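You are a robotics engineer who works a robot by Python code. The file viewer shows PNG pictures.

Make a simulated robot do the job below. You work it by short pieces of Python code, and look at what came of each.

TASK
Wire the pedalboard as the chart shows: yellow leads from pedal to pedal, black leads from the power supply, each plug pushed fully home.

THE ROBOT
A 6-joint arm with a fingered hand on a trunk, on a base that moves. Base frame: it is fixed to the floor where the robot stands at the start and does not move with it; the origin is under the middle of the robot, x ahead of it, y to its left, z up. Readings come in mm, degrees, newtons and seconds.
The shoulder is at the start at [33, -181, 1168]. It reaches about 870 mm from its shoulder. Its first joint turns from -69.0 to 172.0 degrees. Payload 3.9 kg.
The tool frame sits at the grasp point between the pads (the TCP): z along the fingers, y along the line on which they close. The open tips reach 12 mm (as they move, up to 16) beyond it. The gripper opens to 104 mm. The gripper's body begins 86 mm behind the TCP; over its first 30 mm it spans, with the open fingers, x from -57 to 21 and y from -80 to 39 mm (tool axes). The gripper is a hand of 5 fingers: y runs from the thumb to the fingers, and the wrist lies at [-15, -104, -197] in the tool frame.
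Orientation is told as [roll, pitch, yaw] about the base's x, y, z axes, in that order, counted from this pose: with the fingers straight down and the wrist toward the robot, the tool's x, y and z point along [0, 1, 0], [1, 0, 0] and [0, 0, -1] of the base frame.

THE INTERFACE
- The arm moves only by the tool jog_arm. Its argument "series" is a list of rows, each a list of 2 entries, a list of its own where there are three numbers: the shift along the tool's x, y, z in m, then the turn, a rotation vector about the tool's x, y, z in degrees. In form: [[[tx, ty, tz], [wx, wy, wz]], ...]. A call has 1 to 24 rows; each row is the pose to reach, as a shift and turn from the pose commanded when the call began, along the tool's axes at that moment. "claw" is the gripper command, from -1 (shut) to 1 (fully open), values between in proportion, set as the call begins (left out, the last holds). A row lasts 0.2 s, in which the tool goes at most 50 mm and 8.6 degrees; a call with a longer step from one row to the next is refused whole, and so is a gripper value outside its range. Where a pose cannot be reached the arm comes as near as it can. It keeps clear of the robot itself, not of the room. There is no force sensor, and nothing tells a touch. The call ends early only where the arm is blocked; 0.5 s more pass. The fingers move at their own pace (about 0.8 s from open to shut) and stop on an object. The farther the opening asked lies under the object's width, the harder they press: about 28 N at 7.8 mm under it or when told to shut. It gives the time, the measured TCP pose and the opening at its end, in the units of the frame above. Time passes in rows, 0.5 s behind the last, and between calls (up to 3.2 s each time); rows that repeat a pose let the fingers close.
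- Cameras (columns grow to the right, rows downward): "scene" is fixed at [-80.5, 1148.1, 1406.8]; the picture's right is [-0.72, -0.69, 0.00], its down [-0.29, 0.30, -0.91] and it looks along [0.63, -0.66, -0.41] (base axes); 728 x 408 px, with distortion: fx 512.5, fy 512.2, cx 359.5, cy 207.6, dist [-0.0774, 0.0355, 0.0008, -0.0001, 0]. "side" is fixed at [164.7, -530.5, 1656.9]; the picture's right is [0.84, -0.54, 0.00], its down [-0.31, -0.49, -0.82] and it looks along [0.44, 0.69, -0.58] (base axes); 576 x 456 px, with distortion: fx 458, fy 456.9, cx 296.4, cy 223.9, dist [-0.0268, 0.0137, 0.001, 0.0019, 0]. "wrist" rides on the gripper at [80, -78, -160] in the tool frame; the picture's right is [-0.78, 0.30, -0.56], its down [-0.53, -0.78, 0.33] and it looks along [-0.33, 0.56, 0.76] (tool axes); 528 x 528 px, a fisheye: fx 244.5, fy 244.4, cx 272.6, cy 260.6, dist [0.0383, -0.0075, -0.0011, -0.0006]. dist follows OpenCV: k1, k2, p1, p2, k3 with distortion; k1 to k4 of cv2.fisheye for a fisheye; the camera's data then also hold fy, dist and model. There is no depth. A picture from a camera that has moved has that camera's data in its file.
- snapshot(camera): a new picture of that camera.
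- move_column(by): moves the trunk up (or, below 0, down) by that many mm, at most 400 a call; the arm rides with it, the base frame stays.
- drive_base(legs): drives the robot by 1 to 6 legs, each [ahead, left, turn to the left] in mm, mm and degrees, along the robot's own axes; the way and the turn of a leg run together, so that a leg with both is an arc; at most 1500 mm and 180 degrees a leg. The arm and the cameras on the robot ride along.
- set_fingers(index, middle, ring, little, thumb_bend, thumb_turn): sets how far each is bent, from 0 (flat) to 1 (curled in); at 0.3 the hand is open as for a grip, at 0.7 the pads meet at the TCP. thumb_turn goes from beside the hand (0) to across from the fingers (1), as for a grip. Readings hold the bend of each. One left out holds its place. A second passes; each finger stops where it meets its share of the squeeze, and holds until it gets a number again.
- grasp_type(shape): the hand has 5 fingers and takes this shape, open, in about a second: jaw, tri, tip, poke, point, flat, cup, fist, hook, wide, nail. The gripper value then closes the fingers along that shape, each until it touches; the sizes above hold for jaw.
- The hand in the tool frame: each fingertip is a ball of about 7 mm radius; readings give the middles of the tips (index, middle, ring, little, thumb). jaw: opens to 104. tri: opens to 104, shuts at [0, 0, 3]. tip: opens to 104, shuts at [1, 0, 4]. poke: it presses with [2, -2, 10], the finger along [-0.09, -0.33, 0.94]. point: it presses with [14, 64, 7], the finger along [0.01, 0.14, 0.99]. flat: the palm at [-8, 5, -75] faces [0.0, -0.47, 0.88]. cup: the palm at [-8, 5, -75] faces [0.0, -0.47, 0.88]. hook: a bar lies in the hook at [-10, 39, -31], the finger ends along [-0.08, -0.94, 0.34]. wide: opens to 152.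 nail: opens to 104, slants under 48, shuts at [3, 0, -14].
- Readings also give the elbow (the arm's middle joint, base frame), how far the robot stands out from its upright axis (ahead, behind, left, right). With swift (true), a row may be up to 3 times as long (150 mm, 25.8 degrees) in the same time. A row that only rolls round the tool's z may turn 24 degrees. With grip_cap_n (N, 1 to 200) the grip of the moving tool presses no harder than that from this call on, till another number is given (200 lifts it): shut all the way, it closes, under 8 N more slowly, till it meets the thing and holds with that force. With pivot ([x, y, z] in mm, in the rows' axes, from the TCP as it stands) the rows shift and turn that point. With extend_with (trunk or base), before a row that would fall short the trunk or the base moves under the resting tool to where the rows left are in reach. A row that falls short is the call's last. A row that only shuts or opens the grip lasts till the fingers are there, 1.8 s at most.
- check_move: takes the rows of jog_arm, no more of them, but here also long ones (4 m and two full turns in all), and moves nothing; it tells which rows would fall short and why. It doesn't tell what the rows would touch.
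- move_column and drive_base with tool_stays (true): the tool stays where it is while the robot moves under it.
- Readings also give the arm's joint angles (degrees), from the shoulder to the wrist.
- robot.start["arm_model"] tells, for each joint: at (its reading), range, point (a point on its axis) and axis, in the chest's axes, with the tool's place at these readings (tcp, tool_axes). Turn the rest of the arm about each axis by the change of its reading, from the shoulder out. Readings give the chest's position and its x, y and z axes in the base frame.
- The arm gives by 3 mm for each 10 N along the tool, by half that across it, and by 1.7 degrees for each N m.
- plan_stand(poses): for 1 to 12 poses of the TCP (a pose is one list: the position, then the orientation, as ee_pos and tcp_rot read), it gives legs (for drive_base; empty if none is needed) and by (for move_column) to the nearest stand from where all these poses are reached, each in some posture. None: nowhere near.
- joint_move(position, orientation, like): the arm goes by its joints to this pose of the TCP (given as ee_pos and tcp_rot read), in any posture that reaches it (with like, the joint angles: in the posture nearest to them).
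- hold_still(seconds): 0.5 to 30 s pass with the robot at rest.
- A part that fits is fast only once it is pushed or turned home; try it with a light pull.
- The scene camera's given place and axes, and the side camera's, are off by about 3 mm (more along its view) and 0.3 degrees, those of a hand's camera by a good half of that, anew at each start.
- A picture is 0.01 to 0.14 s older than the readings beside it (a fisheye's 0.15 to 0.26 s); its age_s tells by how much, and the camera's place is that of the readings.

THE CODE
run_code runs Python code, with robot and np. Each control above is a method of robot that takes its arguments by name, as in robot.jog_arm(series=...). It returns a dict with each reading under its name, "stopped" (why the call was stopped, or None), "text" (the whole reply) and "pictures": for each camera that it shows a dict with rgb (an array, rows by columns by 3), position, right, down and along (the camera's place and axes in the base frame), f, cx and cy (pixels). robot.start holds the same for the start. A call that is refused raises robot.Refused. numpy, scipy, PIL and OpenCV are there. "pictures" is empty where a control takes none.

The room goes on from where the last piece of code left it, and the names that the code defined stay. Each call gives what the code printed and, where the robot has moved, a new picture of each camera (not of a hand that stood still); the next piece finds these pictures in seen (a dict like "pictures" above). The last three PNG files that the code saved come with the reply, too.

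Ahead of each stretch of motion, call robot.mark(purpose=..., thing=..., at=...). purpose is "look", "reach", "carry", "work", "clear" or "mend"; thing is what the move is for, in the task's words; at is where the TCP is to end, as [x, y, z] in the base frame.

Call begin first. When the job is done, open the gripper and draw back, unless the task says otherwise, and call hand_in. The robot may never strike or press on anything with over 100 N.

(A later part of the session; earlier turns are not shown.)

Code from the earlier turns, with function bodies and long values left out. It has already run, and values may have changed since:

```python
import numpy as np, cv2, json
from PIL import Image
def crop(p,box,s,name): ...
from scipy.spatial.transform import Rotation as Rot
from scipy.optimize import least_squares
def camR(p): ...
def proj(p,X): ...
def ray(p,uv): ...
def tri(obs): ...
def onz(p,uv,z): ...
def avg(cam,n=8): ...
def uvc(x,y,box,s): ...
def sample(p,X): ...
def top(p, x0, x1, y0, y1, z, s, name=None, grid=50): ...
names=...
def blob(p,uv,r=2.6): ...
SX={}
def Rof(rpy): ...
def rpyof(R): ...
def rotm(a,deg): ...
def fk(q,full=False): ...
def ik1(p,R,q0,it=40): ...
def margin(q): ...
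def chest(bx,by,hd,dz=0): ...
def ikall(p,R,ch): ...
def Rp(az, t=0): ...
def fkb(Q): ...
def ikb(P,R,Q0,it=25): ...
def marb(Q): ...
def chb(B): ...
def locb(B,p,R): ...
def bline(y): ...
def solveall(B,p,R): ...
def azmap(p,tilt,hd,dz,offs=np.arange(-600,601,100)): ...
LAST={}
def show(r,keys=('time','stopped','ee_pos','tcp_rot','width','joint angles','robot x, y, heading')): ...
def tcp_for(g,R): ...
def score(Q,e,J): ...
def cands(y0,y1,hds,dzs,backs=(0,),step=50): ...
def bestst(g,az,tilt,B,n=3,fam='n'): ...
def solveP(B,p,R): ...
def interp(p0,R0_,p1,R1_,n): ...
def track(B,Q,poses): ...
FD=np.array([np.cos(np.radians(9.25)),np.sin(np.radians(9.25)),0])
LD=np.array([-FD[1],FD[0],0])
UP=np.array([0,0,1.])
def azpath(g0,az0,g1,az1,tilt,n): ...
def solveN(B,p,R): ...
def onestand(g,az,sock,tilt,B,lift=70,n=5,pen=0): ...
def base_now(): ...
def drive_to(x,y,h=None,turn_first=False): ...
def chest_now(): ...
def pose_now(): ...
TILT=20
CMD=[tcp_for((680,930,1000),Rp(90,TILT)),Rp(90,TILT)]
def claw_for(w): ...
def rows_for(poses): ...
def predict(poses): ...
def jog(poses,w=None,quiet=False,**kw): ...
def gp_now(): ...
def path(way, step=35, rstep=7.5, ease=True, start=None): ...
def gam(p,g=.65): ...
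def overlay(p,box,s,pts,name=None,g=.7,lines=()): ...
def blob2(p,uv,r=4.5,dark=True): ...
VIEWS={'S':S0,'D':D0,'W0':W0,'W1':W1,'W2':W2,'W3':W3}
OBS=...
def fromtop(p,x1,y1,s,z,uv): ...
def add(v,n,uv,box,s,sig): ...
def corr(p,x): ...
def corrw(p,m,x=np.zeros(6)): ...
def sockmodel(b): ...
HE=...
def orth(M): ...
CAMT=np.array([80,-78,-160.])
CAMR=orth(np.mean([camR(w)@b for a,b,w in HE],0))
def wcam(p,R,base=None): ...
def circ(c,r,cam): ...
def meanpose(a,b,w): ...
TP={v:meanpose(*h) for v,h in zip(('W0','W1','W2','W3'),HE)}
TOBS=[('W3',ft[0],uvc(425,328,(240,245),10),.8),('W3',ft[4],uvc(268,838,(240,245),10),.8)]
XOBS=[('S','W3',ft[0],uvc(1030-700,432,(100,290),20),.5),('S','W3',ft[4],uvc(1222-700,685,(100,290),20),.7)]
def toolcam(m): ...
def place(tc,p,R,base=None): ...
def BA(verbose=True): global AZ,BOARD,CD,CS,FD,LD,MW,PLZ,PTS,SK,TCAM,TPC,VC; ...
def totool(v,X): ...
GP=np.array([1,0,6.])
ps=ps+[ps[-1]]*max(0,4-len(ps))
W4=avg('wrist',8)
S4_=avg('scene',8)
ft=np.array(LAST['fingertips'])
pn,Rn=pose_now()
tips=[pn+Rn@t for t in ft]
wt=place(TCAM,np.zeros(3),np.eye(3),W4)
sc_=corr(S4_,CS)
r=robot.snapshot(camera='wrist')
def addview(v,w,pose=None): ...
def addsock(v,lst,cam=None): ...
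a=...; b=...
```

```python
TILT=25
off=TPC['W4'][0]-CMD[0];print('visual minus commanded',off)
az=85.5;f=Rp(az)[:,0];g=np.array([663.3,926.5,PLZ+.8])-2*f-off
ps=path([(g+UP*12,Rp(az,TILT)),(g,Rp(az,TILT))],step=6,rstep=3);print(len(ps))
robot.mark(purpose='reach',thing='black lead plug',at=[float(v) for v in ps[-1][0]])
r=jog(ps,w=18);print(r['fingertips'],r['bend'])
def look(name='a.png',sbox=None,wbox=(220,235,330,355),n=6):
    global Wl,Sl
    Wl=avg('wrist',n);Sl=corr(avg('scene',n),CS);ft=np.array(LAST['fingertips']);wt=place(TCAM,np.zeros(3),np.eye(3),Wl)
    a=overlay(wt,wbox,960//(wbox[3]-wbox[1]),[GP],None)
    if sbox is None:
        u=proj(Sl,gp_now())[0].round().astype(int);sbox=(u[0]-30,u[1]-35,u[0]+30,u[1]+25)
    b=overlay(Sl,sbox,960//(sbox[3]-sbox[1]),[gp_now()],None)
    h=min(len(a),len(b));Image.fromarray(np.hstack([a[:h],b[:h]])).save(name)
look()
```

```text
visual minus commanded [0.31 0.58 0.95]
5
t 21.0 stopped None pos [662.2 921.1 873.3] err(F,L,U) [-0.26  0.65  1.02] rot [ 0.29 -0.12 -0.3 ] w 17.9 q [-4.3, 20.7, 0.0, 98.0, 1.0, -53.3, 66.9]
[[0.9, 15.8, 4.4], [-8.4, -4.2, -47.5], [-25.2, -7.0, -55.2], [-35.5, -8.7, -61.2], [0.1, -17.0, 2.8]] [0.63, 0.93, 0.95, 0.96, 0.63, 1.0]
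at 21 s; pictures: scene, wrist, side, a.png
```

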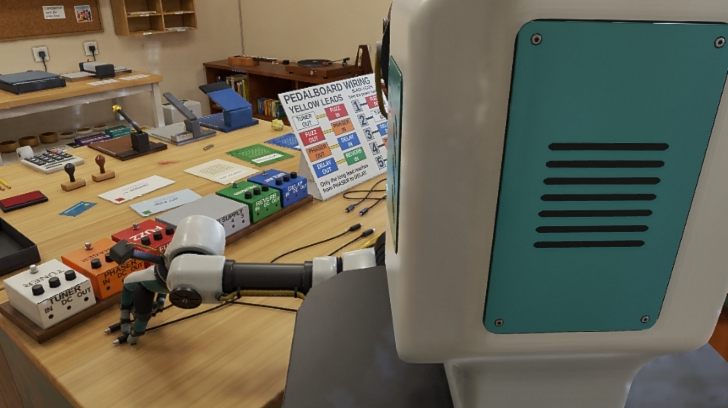

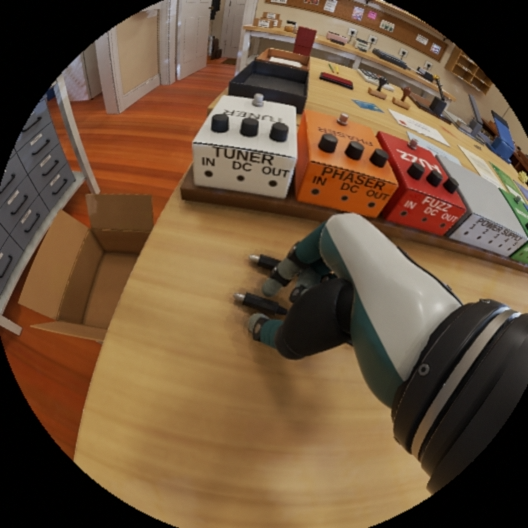

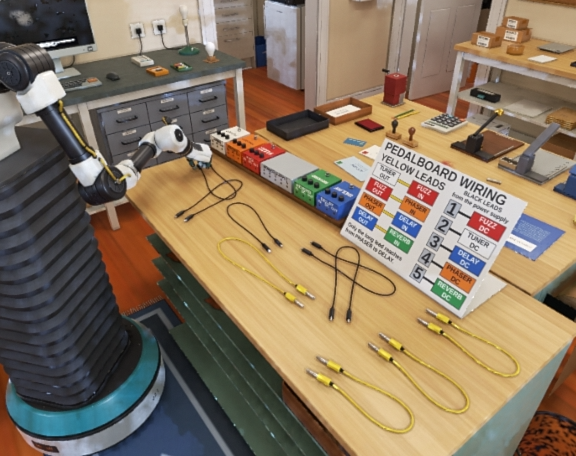

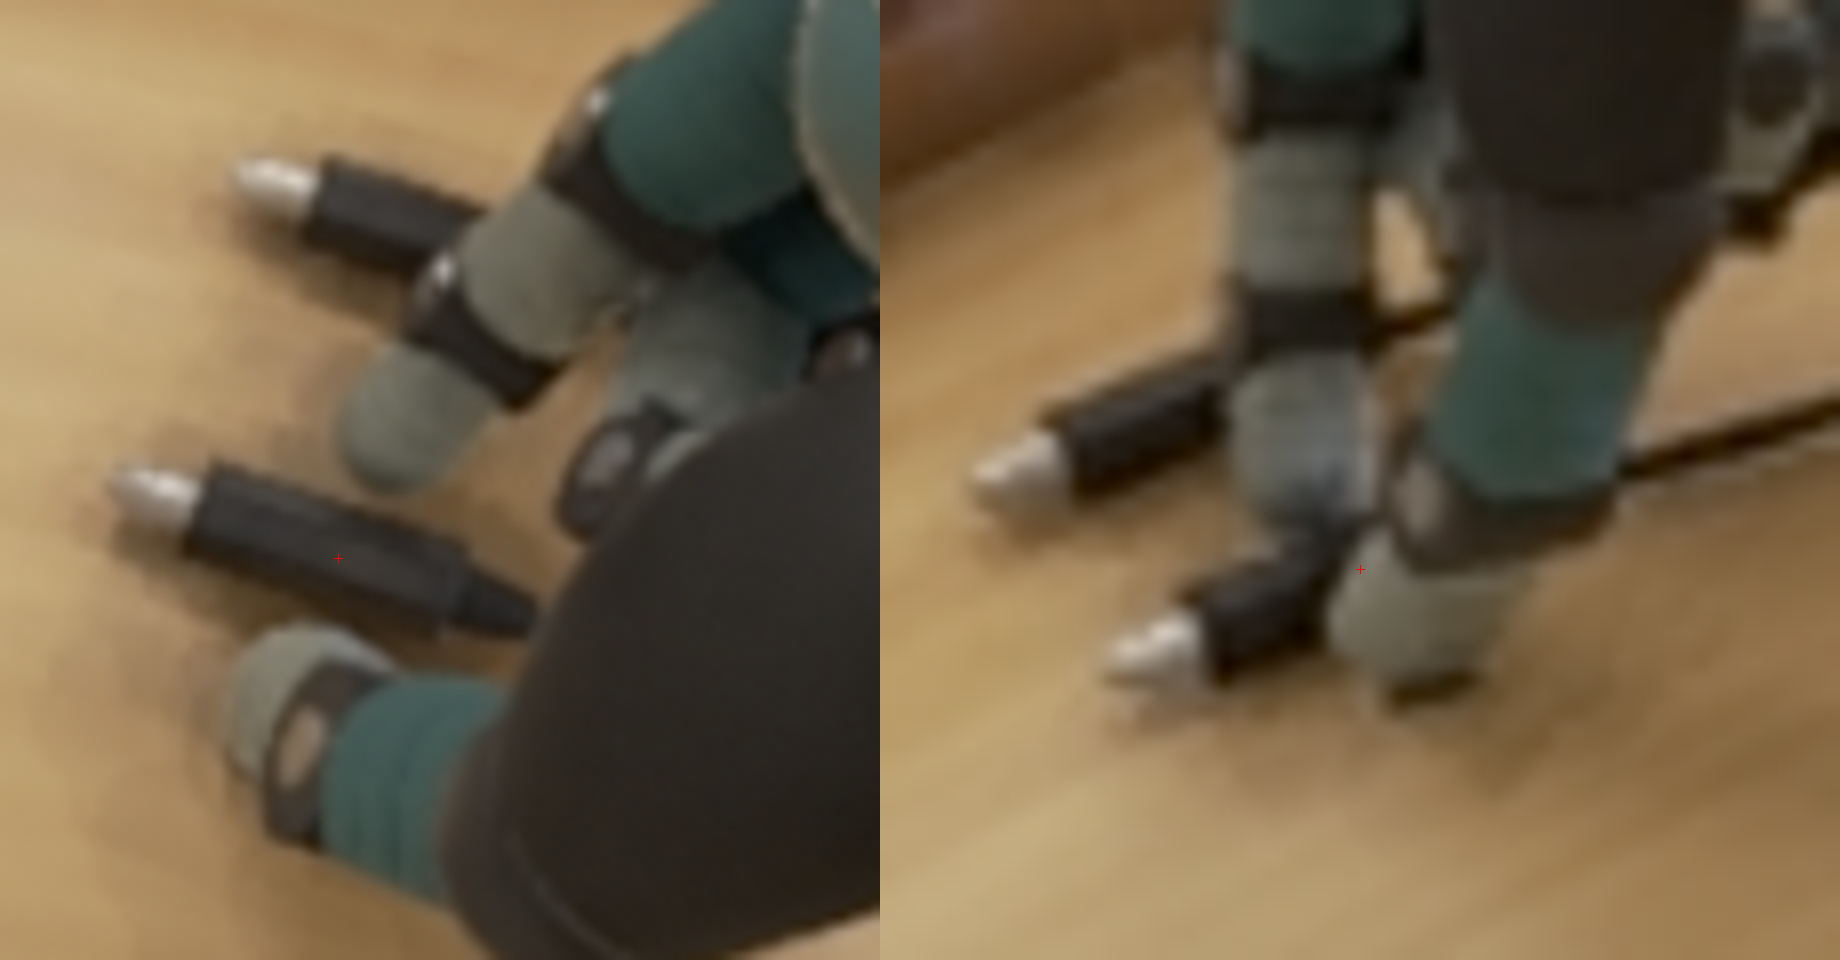

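```python
def localize(w,lst,prior=None,verbose=True,rs=1.0):
    p0,R0_=meanpose(*pose_now(),w) if prior is None else prior
    cam=place(TCAM,p0,R0_,w);obs=[]
    for n in lst:
        d=np.linalg.norm(SK[n]-cam['position']);rr=(7.5 if n[0]!='S' and not n.endswith('dc') else 6.5)*244/d*.8*rs
        obs.append(blob2(w,proj(cam,SK[n])[0],max(rr,2.3)))
    obs=np.array(obs);X=np.array([SK[n] for n in lst])
    un=lambda x:(p0+x[:3],Rot.from_rotvec(x[3:],degrees=True).as_matrix()@R0_)
    f=lambda x:np.r_[((proj(place(TCAM,*un(x),w),X)-obs)/.12).ravel(),x/np.array([.9,.9,.9,.16,.16,.16])]
    s=least_squares(f,np.zeros(6),loss='soft_l1',f_scale=1.5);p,R=un(s.x)
    if verbose:
        e=proj(place(TCAM,p,R,w),X)-obs;d=p-CMD[0]
        print('loc-reading',s.x,'loc-cmd(F,L,U)',np.array([d@FD,d@LD,d[2]]),Rot.from_matrix(R@CMD[1].T).as_rotvec(degrees=True),'res',e.std(0),[(n,x.round(1)) for n,x in zip(lst,e) if np.abs(x).max()>.4])
    return p,R,obs
W5=Wl;lst=['T_in','T_dc','T_out','P_in','P_dc','P_out','F_in','F_dc','F_out','S1','S2','S3','S4','S5']
p,R,obs=localize(W5,lst);print('GP',p+R@GP,'tips',[p+R@np.array(t) for t in np.array(LAST['fingertips'])[[0,4]]])
addview('W5',W5);OBS+=[('W5',n,u,.15) for n,u in zip(lst,obs)];add('W5','bA2',(327,550),(220,235),8,.3)
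robot.mark(purpose='reach',thing='black lead plug',at=[float(v) for v in CMD[0]])
r=jog([(CMD[0],CMD[1])],w=0,grip_cap_n=20);print(r['fingertips'],r['bend'])
look();W6=Wl;p,R,obs=localize(W6,lst)
```

```text
loc-reading [-0.62  0.99  0.19 -0.04 -0.03  0.15] loc-cmd(F,L,U) [0.01 1.58 0.96] [ 0.2  -0.07 -0.09] res [0.03 0.03] []
GP [662.6  925.51 868.24] tips [array([678.29, 923.48, 869.66]), array([645.48, 924.7 , 870.73])]
t 22.3 stopped None pos [662.3 920.4 873.2] err(F,L,U) [-0.27 -0.06  0.92] rot [ 0.29 -0.12 -0.3 ] w 7.7 q [-4.4, 20.8, 0.0, 98.1, 1.0, -53.4, 66.9]
[[1.2, 7.5, 2.9], [-9.3, -2.7, -51.5], [-25.1, -6.8, -59.9], [-36.2, -8.1, -65.6], [-0.1, -9.9, 1.4]] [0.7, 0.96, 0.98, 0.99, 0.67, 1.0]
loc-reading [-1.13  1.4  -0.41 -0.09 -0.    0.12] loc-cmd(F,L,U) [-0.23  1.24  0.99] [ 0.16 -0.1  -0.11] res [0.03 0.03] []
at 22 s; pictures: scene, wrist, side, a.png
```

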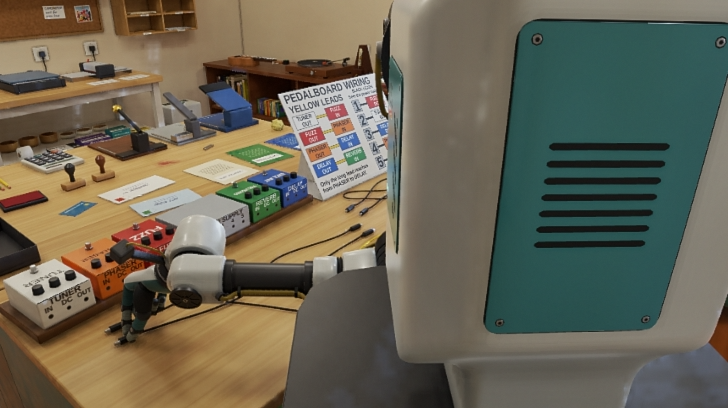

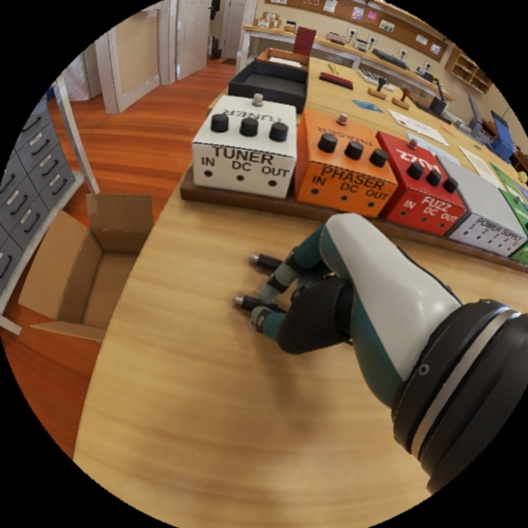

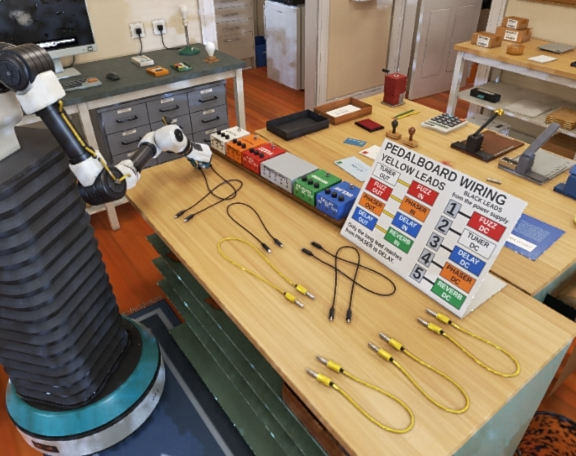

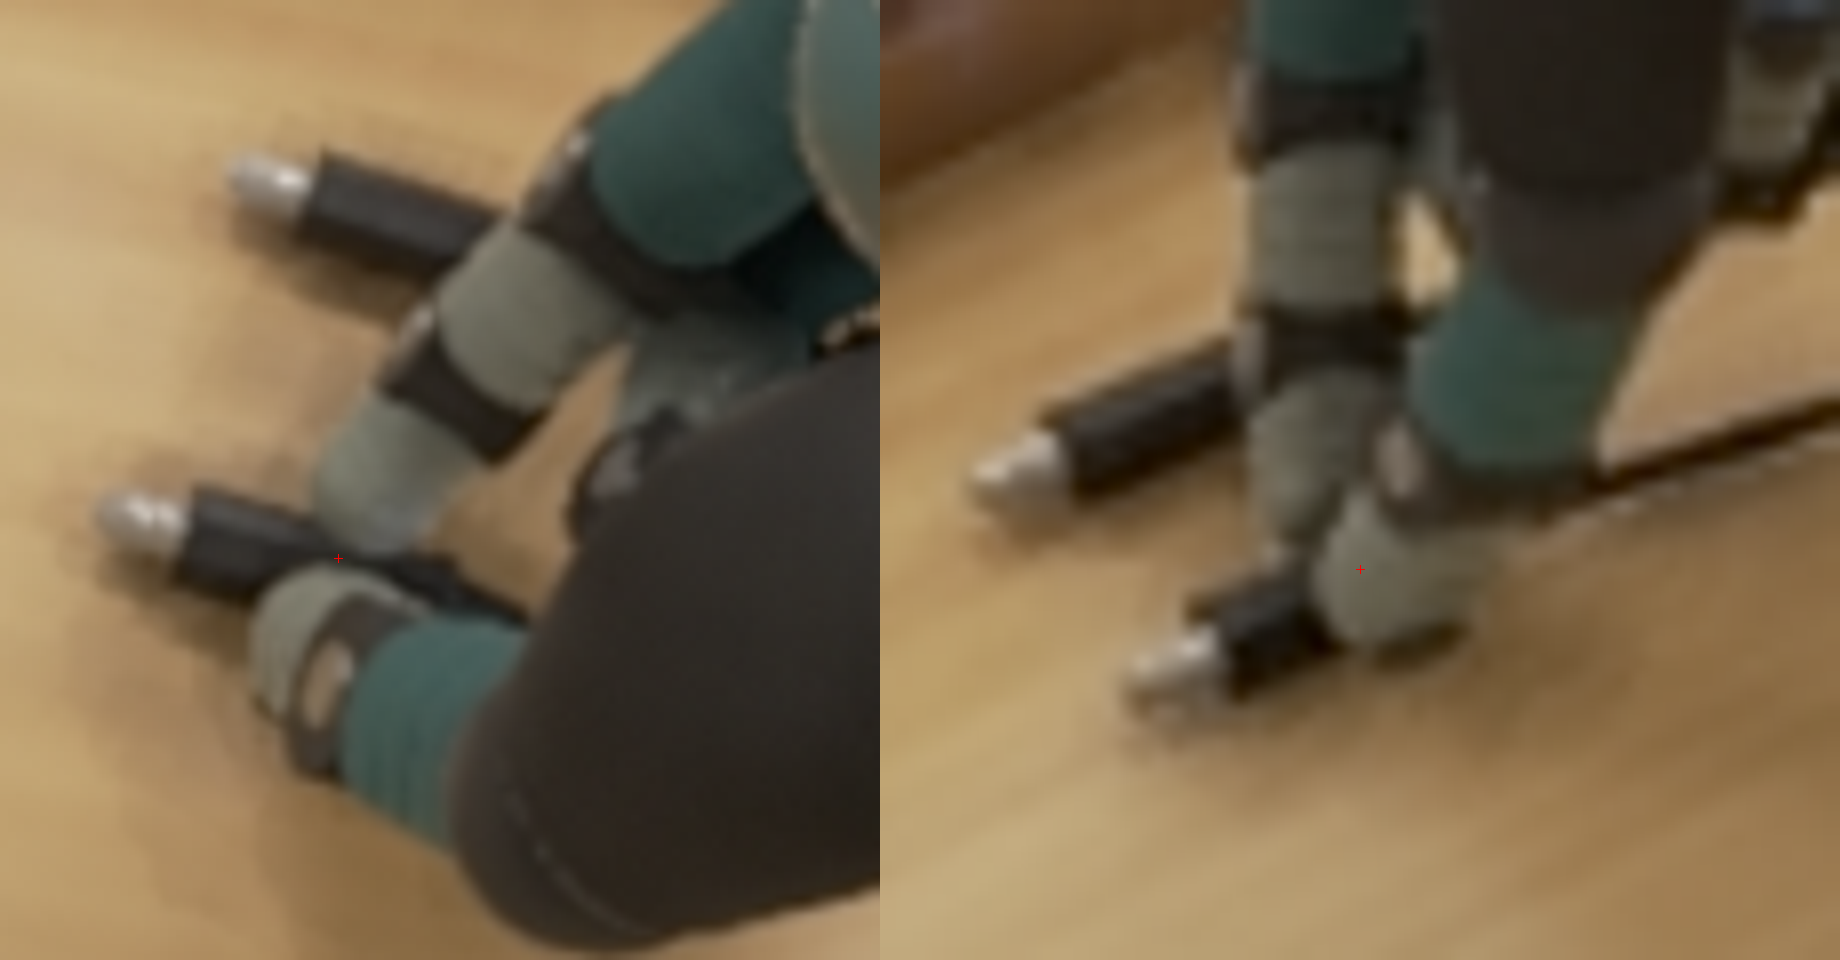

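```python
robot.mark(purpose='mend',thing='black lead plug',at=[float(v) for v in CMD[0]-UP*2.5])
p0=CMD[0].copy();R=CMD[1].copy();yv=R[:,1]
r=jog([(p0,R),(p0-UP*1.2,R),(p0-UP*2.6,R)],w=16);print(r['fingertips'],r['bend'])
W7=avg('wrist',4);p,R_,obs=localize(W7,lst)
r=jog([(CMD[0],CMD[1])],w=0,grip_cap_n=20);print(r['fingertips'],r['bend'])
look();W6=Wl;p,R_,obs=localize(W6,lst)
```

```text
t 23.9 stopped None pos [662.1 920.6 871.5] err(F,L,U) [-0.44  0.17  1.82] rot [ 0.29 -0.12 -0.3 ] w 13.9 q [-4.3, 20.7, 0.0, 97.7, 0.9, -53.1, 66.8]
[[1.0, 11.1, 4.1], [-9.3, -2.7, -51.5], [-24.0, -7.6, -60.0], [-36.2, -8.1, -65.6], [-0.1, -14.0, 1.9]] [0.67, 0.96, 0.98, 1.0, 0.64, 1.0]
loc-reading [-0.27  1.28 -0.3  -0.04  0.01  0.2 ] loc-cmd(F,L,U) [-0.03  1.31  2.57] [ 0.15 -0.1  -0.09] res [0.03 0.03] []
t 24.6 stopped None pos [662.2 920.6 871.9] err(F,L,U) [-0.34  0.16  2.22] rot [ 0.29 -0.12 -0.3 ] w 6.9 q [-4.2, 20.7, 0.0, 97.7, 1.1, -53.1, 66.8]
[[1.4, 7.6, 3.9], [-9.0, -3.6, -47.7], [-25.6, -7.0, -56.0], [-37.8, -7.3, -61.9], [1.2, -13.7, 2.6]] [0.69, 0.93, 0.95, 0.96, 0.66, 1.0]
loc-reading [-0.87  0.85  0.01  0.01 -0.01  0.21] loc-cmd(F,L,U) [-0.57  0.89  3.27] [ 0.22 -0.11 -0.07] res [0.02 0.03] []
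at 25 s; pictures: scene, wrist, side, a.png
```

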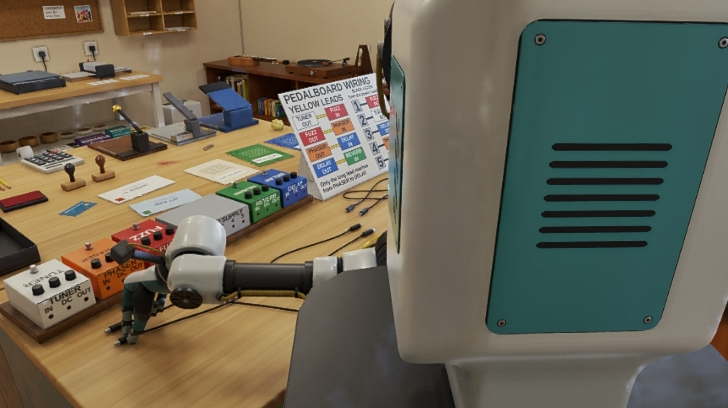

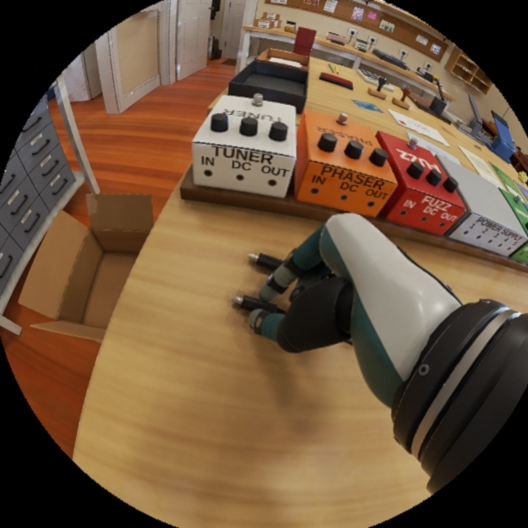

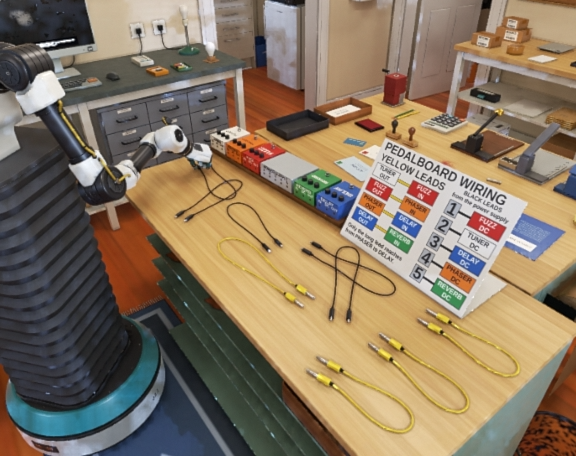

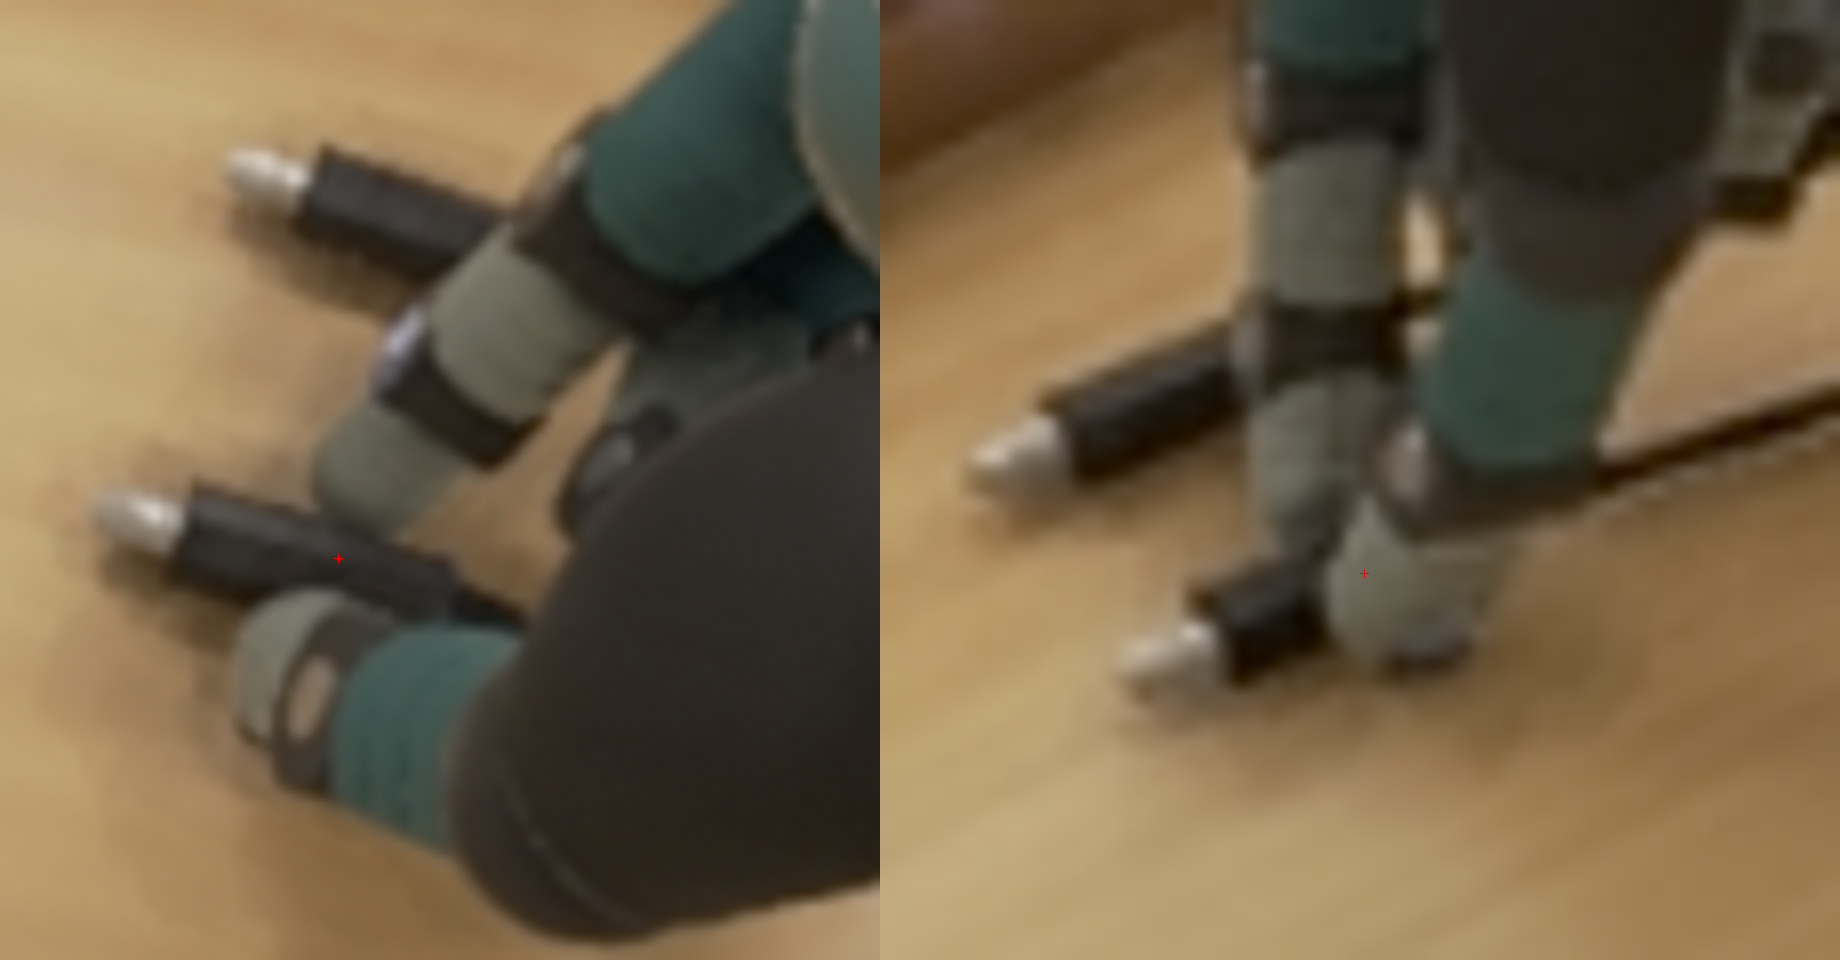

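```python
W6=avg('wrist',6);P6=localize(W6,lst)[:2]
g0=gp_now();g1=SK['T_dc']-66*FD+UP*1
R=CMD[1]
ps=path([(g0+UP*18,R)],step=7,ease=False)+path([(g0+UP*42+(g1-g0)*[.15,.15,0],Rp(70,TILT)),(g1+UP*8-5*FD,Rp(20,TILT)),(g1,Rp(AZ,TILT))],step=14,rstep=7,start=(g0+UP*18,R))
print(len(ps),predict(ps))
robot.mark(purpose='carry',thing='black lead plug to TUNER DC',at=[float(v) for v in ps[-1][0]])
r=jog(ps);print(r['fingertips'],r['bend'])
look(wbox=(170,215,330,375))
```

```text
loc-reading [-0.86  0.85 -0.    0.   -0.01  0.21] loc-cmd(F,L,U) [-0.56  0.89  3.26] [ 0.21 -0.11 -0.07] res [0.02 0.03] []
15 (array([ 29.,  -1.,   0.,  60., -44., -94., 133.]), np.float64(20.9))
t 28.1 stopped None pos [696.2 968.1 908.4] err(F,L,U) [1.46 1.46 0.21] rot [ 0.11 -0.08  0.01] w 0.0 q [29.1, -0.9, 0.0, 60.2, -44.3, -93.9, 133.2]
[[3.3, -10.0, -1.7], [-9.0, -2.1, -54.4], [-25.4, -5.8, -59.9], [-36.8, -7.2, -65.6], [-6.4, 5.0, -1.2]] [0.75, 0.97, 0.98, 0.99, 0.7, 1.0]
at 28 s; pictures: scene, wrist, side, a.png
```

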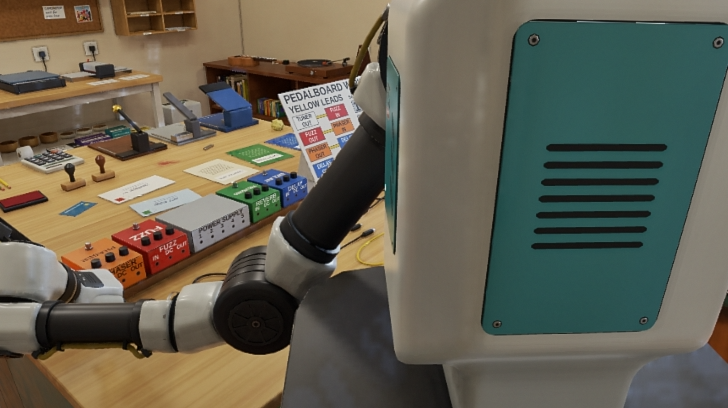

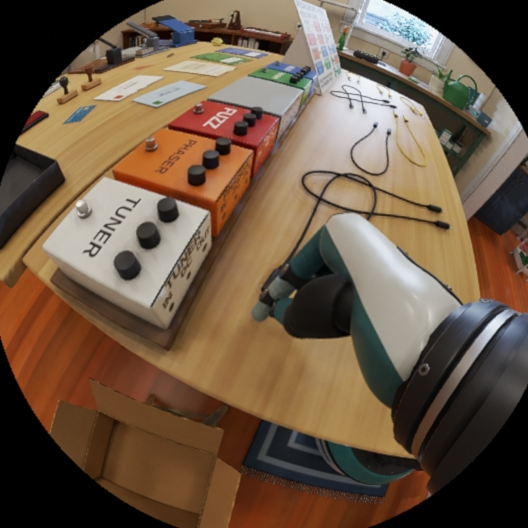

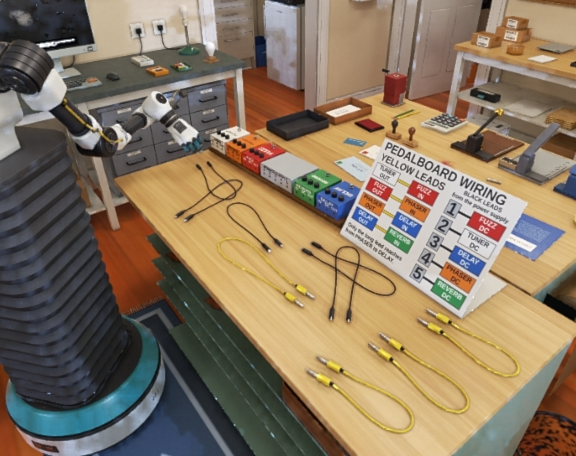

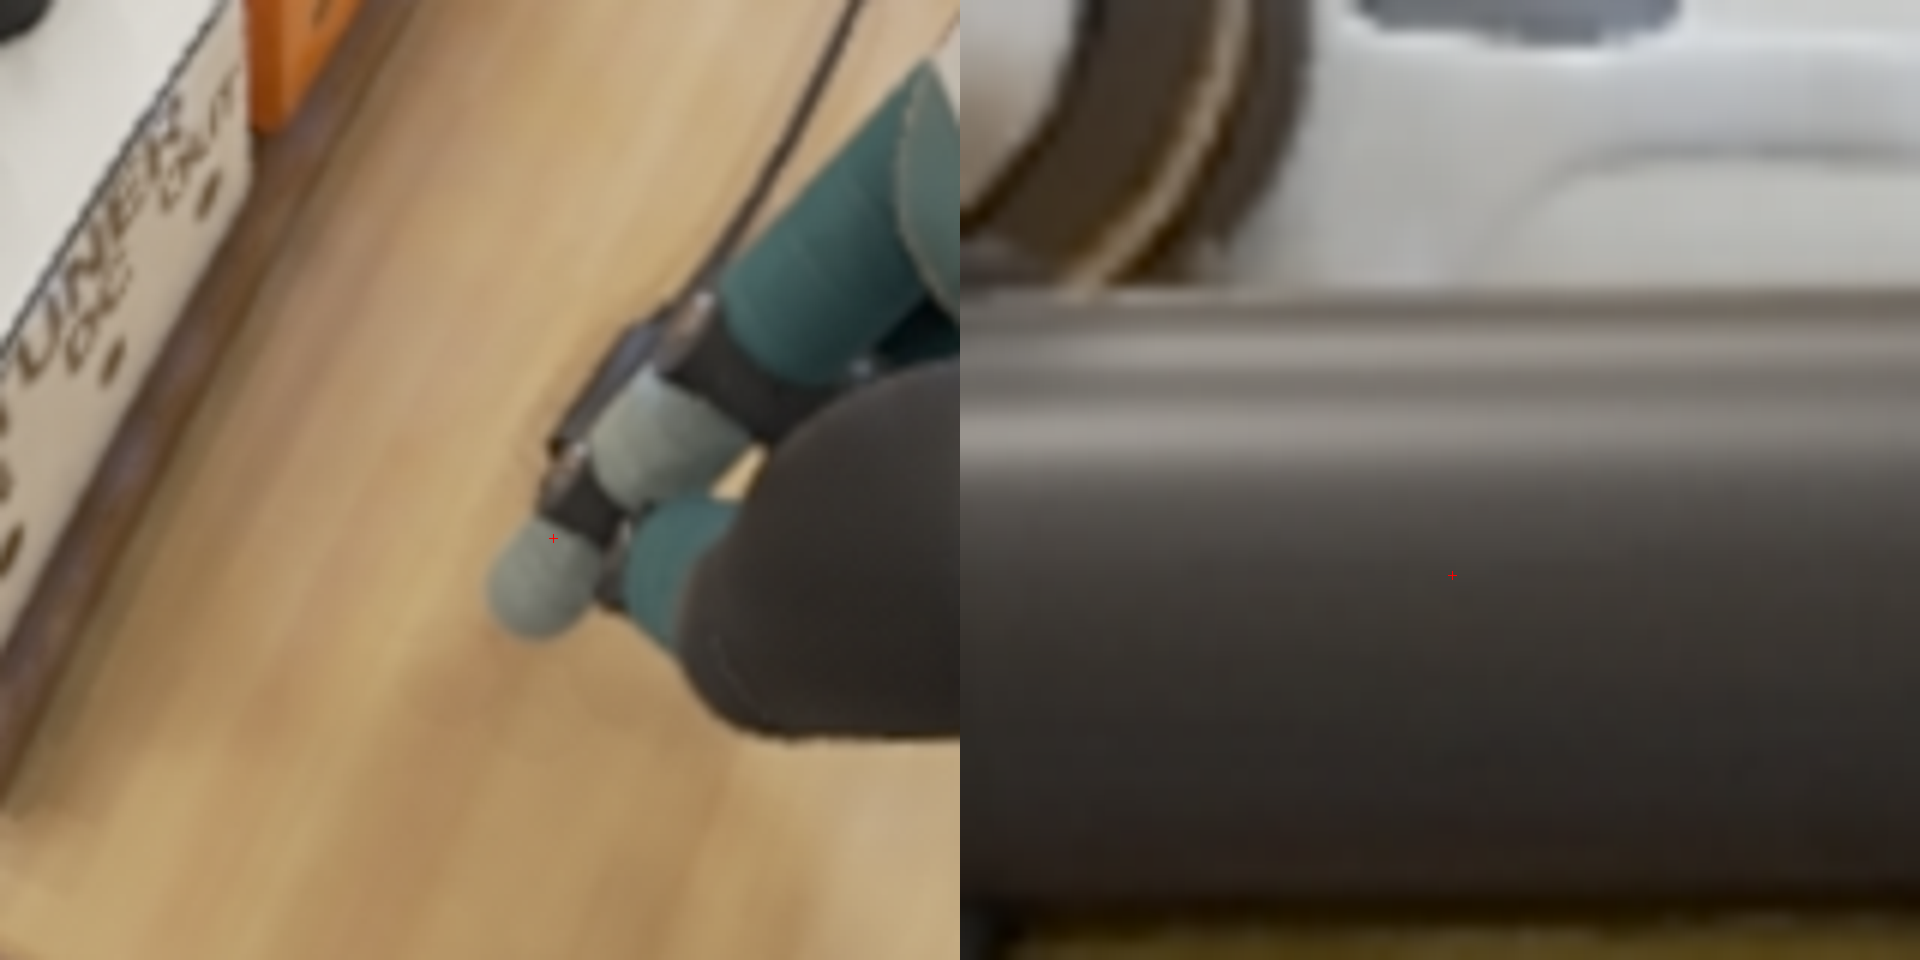

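```python
W8=Wl;p,R_,obs=localize(W8,['T_in','T_dc','T_out','P_in','P_dc','P_out'],rs=.8)
Dn=corr(avg('side',6),CD)
a=top(place(TCAM,p,R_,W8),470,800,560,1010,PLZ-1,2,None);b=top(Dn,470,800,560,1010,PLZ-1,2,None);Image.fromarray(np.hstack([a,b])).save('a.png')
def Rp(az,t=0,roll=0):
    f=np.array([np.cos(np.radians(az)),np.sin(np.radians(az)),0]);u=np.array([0,0,1.]);t=np.radians(t)
    x=f*np.cos(t)+u*np.sin(t); z=f*np.sin(t)-u*np.cos(t); return rotm(f,roll)@np.array([x,np.cross(z,x),z]).T
print('wrist offset for roll 25',Rp(0,0,25)@[-15,-104,-197])
GP=np.array([2.5,0,-13.])
CH0=np.array([-24-16,-3.7-3,1177.5+10])   # includes the measured model offset
bn=base_now();Bn=np.array([[bn[0],bn[1],bn[2],170]])
for sk in ('T_dc','F_dc','S1','S2','D_dc'):
  for roll in (-17,0,25):
    R=Rp(AZ,0,roll);p=tcp_for(SK[sk]-14*FD,R)
    Q,sc=solveN(Bn,p,R);B=cands(SK[sk][1]-200,SK[sk][1]+500,(20,30,45),(170,),(0,),50);Q2,s2=solveN(B,p,R);i=s2.argmax()
    print(sk,roll,'here',Q[0].round(0),sc.round(0),'best',B[i].round(0),Q2[i].round(0),round(s2[i]))
```

```text
loc-reading [ 4.33 -0.62  0.16  0.18  0.01  0.35] loc-cmd(F,L,U) [ 5.96 -0.76  0.68] [ 0.24 -0.02  0.31] res [2.14 1.9 ] [('T_dc', array([5.7, 4.6])), ('T_out', array([-0.1, -0.5])), ('P_in', array([-0.1, -1.4])), ('P_dc', array([0.9, 0. ]))]
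wrist offset for roll 25 [-15.    11.   222.49]
T_dc -17 here [ 70.   2.   0. -19. -42. -79. 141.] [-99.] best [  76. 1228.   30.  170.] [ 34.  18.   0.  39. -38. -86. 106.] 27
T_dc 0 here [ 52.   5.   0.  25. -27. -95. 122.] [-99.] best [  71. 1278.   30.  170.] [ 30.  28.   0.  49. -12. -85.  96.] 30
T_dc 25 here [ 49.  12.   0.  36.  -3. -90. 116.] [21.] best [  84. 1128.   20.  170.] [ 45.  11.   0.  44.  -4. -88.  93.] 27
F_dc -17 here [ 54.  18.   0.   3. -40. -82. 123.] [0.] best [  89. 1072.   45.  170.] [ 13.  39.   0.  52. -12. -89. 111.] 26
F_dc 0 here [ 39.  23.   0.  39. -16. -92. 110.] [23.] best [  94. 1022.   30.  170.] [ 36.  23.   0.  43. -18. -85.  98.] 28
F_dc 25 here [ 31.  34.   0.  55.  17. -92. 106.] [23.] best [ 98. 972.  45. 170.] [  6.  52.   0.  71.  41. -88. 112.] 26
S1 -17 here [ 42.  25.   0.  21. -33. -84. 115.] [12.] best [ 96. 995.  45. 170.] [ 15.  39.   0.  49. -13. -87. 110.] 27
S1 0 here [ 34.  31.   0.  41. -10. -89. 106.] [23.] best [105. 895.  30. 170.] [ 39.  18.   0.  40. -22. -86. 101.] 26
S1 25 here [ 28.  41.   0.  50.  24. -88. 101.] [22.] best [105. 895.  30. 170.] [ 38.  27.   0.  48.  10. -89.  93.] 26
S2 -17 here [ 41.  27.   0.  21. -31. -82. 113.] [12.] best [ 99. 966.  45. 170.] [ 16.  39.   0.  48. -13. -87. 110.] 26
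S2 0 here [ 33.  33.   0.  40.  -8. -86. 105.] [22.] best [107. 866.  30. 170.] [ 40.  18.   0.  39. -22. -86. 101.] 26
S2 25 here [ 28.  44.   0.  47.  26. -85.  98.] [19.] best [107. 866.  45. 170.] [  9.  51.   0.  68.  39. -88. 109.] 26
D_dc -17 here [ 33.  44.   0.  13.  -9. -56.  92.] [-99.] best [131. 597.  45. 170.] [ 30.  29.   0.  38. -25. -89. 111.] 24
D_dc 0 here [ 29.  49.   0.  22.  13. -65.  76.] [-99.] best [127. 647.  45. 170.] [ 20.  41.   0.  51.   3. -88. 105.] 25
D_dc 25 here [ 16.  55.   0.  37.  49. -89.  64.] [-99.] best [135. 547.  45. 170.] [ 20.  43.   0.  61.  29. -91. 107.] 24
at 28 s; pictures: a.png
```

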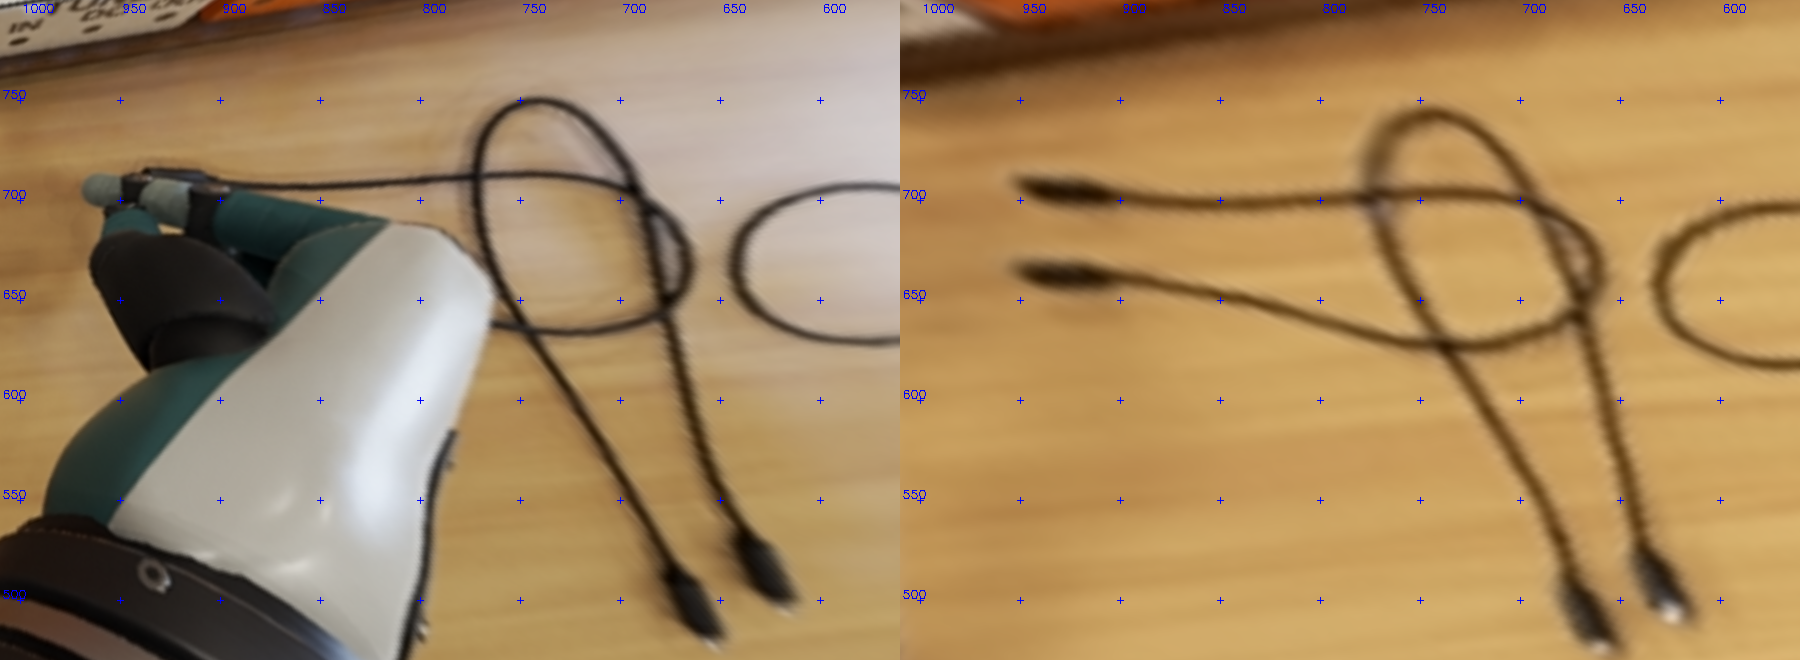

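```python
camW6=place(TCAM,*P6,W6);pa=onz(camW6,uvc(186,524,(220,235),8),PLZ);pb=onz(camW6,uvc(450,598,(220,235),8),PLZ);print(pa,pb,np.linalg.norm(pa-pb))
f=(pa-pb)/np.linalg.norm(pa-pb);az=np.degrees(np.arctan2(f[1],f[0]));g=pa-16*f-np.array([-.3,1.2,0]);print(az,g)
robot.mark(purpose='mend',thing='black lead plug',at=[float(g[0]),float(g[1]),865.])
r=robot.grasp_type(shape='nail');show(r,('ee_pos','width'))
R=Rp(az,0);gg=np.r_[g[:2],866.5+12]
ps=path([(gg+UP*30+(gp_now()-gg)*[.2,.2,0],Rp(az-10,3)),(gg,R)],step=14,rstep=8);print(len(ps),predict(ps))
r=jog(ps,w=21);print(r['fingertips'],r['bend'])
look();W9=Wl;p,R_,obs=localize(W9,['T_in','T_dc','T_out','P_in'])
```

```text
[661.31 940.38 867.42] [661.49 912.69 867.42] 27.692181151679495
90.37721389079847 [661.71 923.19 867.42]
{'ee_pos': [696.1, 968.3, 908.4], 'width': 90.7}
13 (array([  6.,  11.,   0.,  90., -15., -70.,  47.]), np.float64(22.1))
t 32.5 stopped None pos [661.6 921.1 866.3] err(F,L,U) [-0.06  0.43  0.8 ] rot [0.1  0.2  0.02] w 21.2 q [6.7, 11.2, 0.0, 90.4, -15.3, -70.9, 47.3]
[[2.1, 17.9, -14.0], [-9.1, -4.3, -46.4], [-24.2, -6.2, -55.0], [-36.6, -8.3, -61.5], [2.1, -18.1, -14.7]] [0.72, 0.93, 0.95, 0.96, 0.5, 1.0]
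loc-reading [-0.69  0.27 -0.24  0.03  0.01 -0.04] loc-cmd(F,L,U) [-0.62  0.72  0.1 ] [ 0.08  0.26 -0.04] res [0.02 0.02] []
at 32 s; pictures: scene, wrist, side, a.png
```

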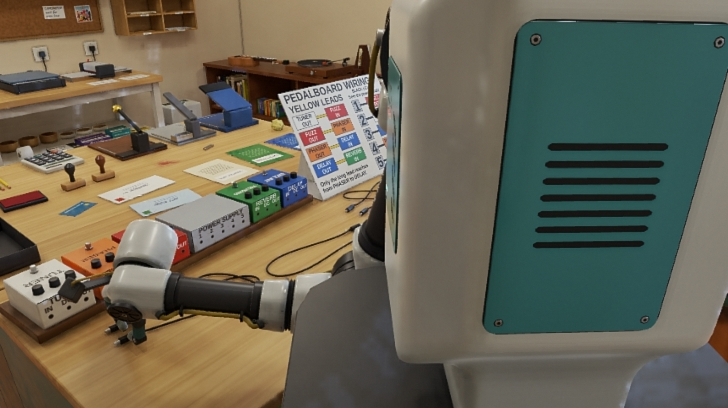

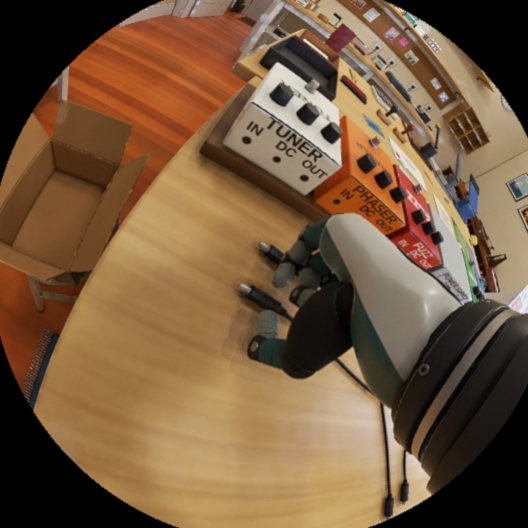

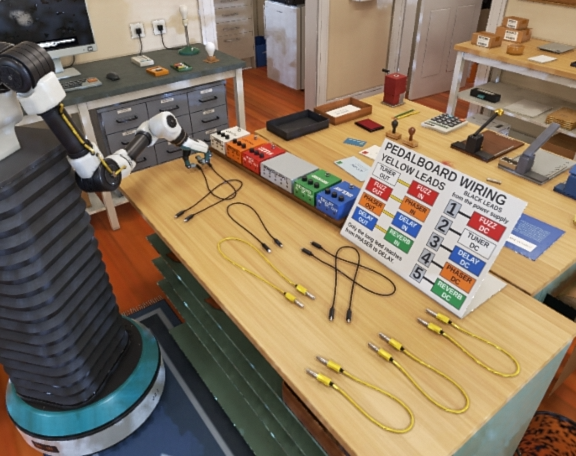

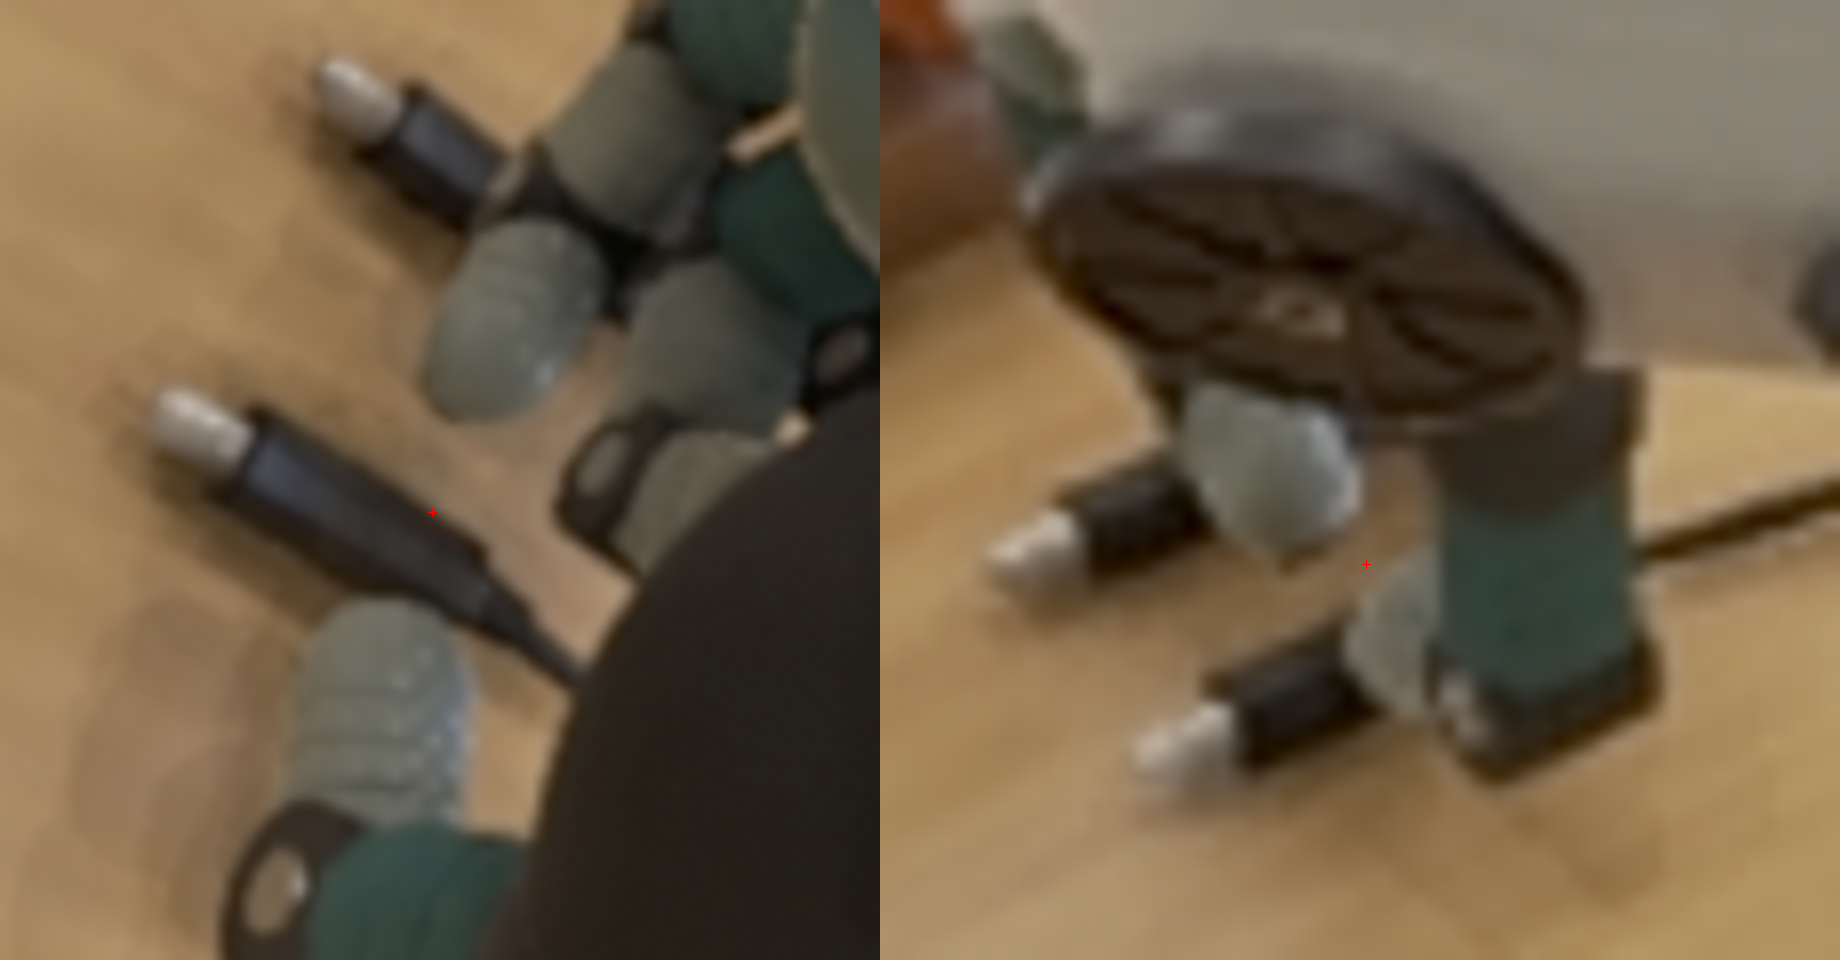

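```python
cam=place(TCAM,p,R_,W9)
def outline(c,f,kind='b'):
    # c: middle of the body's front face, f: direction of the tip; silhouette as seen from a camera
    prof=[(9.5,1.5),(8,2.8),(0,2.8),(0,5.2),(-28,5.2),(-28,3.6),(-36,2.6)] if kind=='b' else [(27,2),(24,4),(0,4),(0,6.5),(-30,6.5),(-30,3.5),(-37,3.5)]
    def L(cam):
        v=c-cam['position'];n=np.cross(f,v);n/=np.linalg.norm(n)
        return np.array([c+f*a+n*r for a,r in prof]+[c+f*a-n*r for a,r in prof[::-1]]+[c+f*prof[0][0]+n*prof[0][1]])
    return L
overlay(cam,(220,235,330,355),8,[],'a.png',lines=[outline(pa,f)(cam)])
pg=p+R_@GP;d=np.r_[(pa-16*f-pg)[:2],0];print('shift needed',d)
R=CMD[1];p0=CMD[0].copy()
robot.mark(purpose='reach',thing='black lead plug',at=[float(v) for v in p0+d-UP*11.5])
r=jog([(p0+d-UP*4,R),(p0+d-UP*8.5,R),(p0+d-UP*11.5,R)],w=17.5);print(r['fingertips'])
W10=avg('wrist',4);p,R_,obs=localize(W10,['T_in','T_dc','T_out','P_in']);print(p)
```

```text
shift needed [0.36 0.61 0.  ]
t 33.6 stopped None pos [662.7 921.6 853.5] err(F,L,U) [ 0.65  0.2  -0.5 ] rot [ 0.1   0.1  -0.18] w 16.1 q [6.7, 10.8, 0.0, 88.3, -15.9, -68.9, 48.0]
[[3.1, 15.5, -13.7], [-9.1, -4.3, -46.4], [-24.2, -6.2, -55.0], [-35.7, -8.0, -60.8], [1.7, -15.9, -14.9]]
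loc-reading [-1.04  0.49  0.2  -0.1  -0.05  0.07] loc-cmd(F,L,U) [-0.1   1.03  0.55] [-0.02  0.09 -0.07] res [0.03 0.02] []
[661.82 922.3  854.55]
at 34 s; pictures: scene, wrist, side, a.png
```

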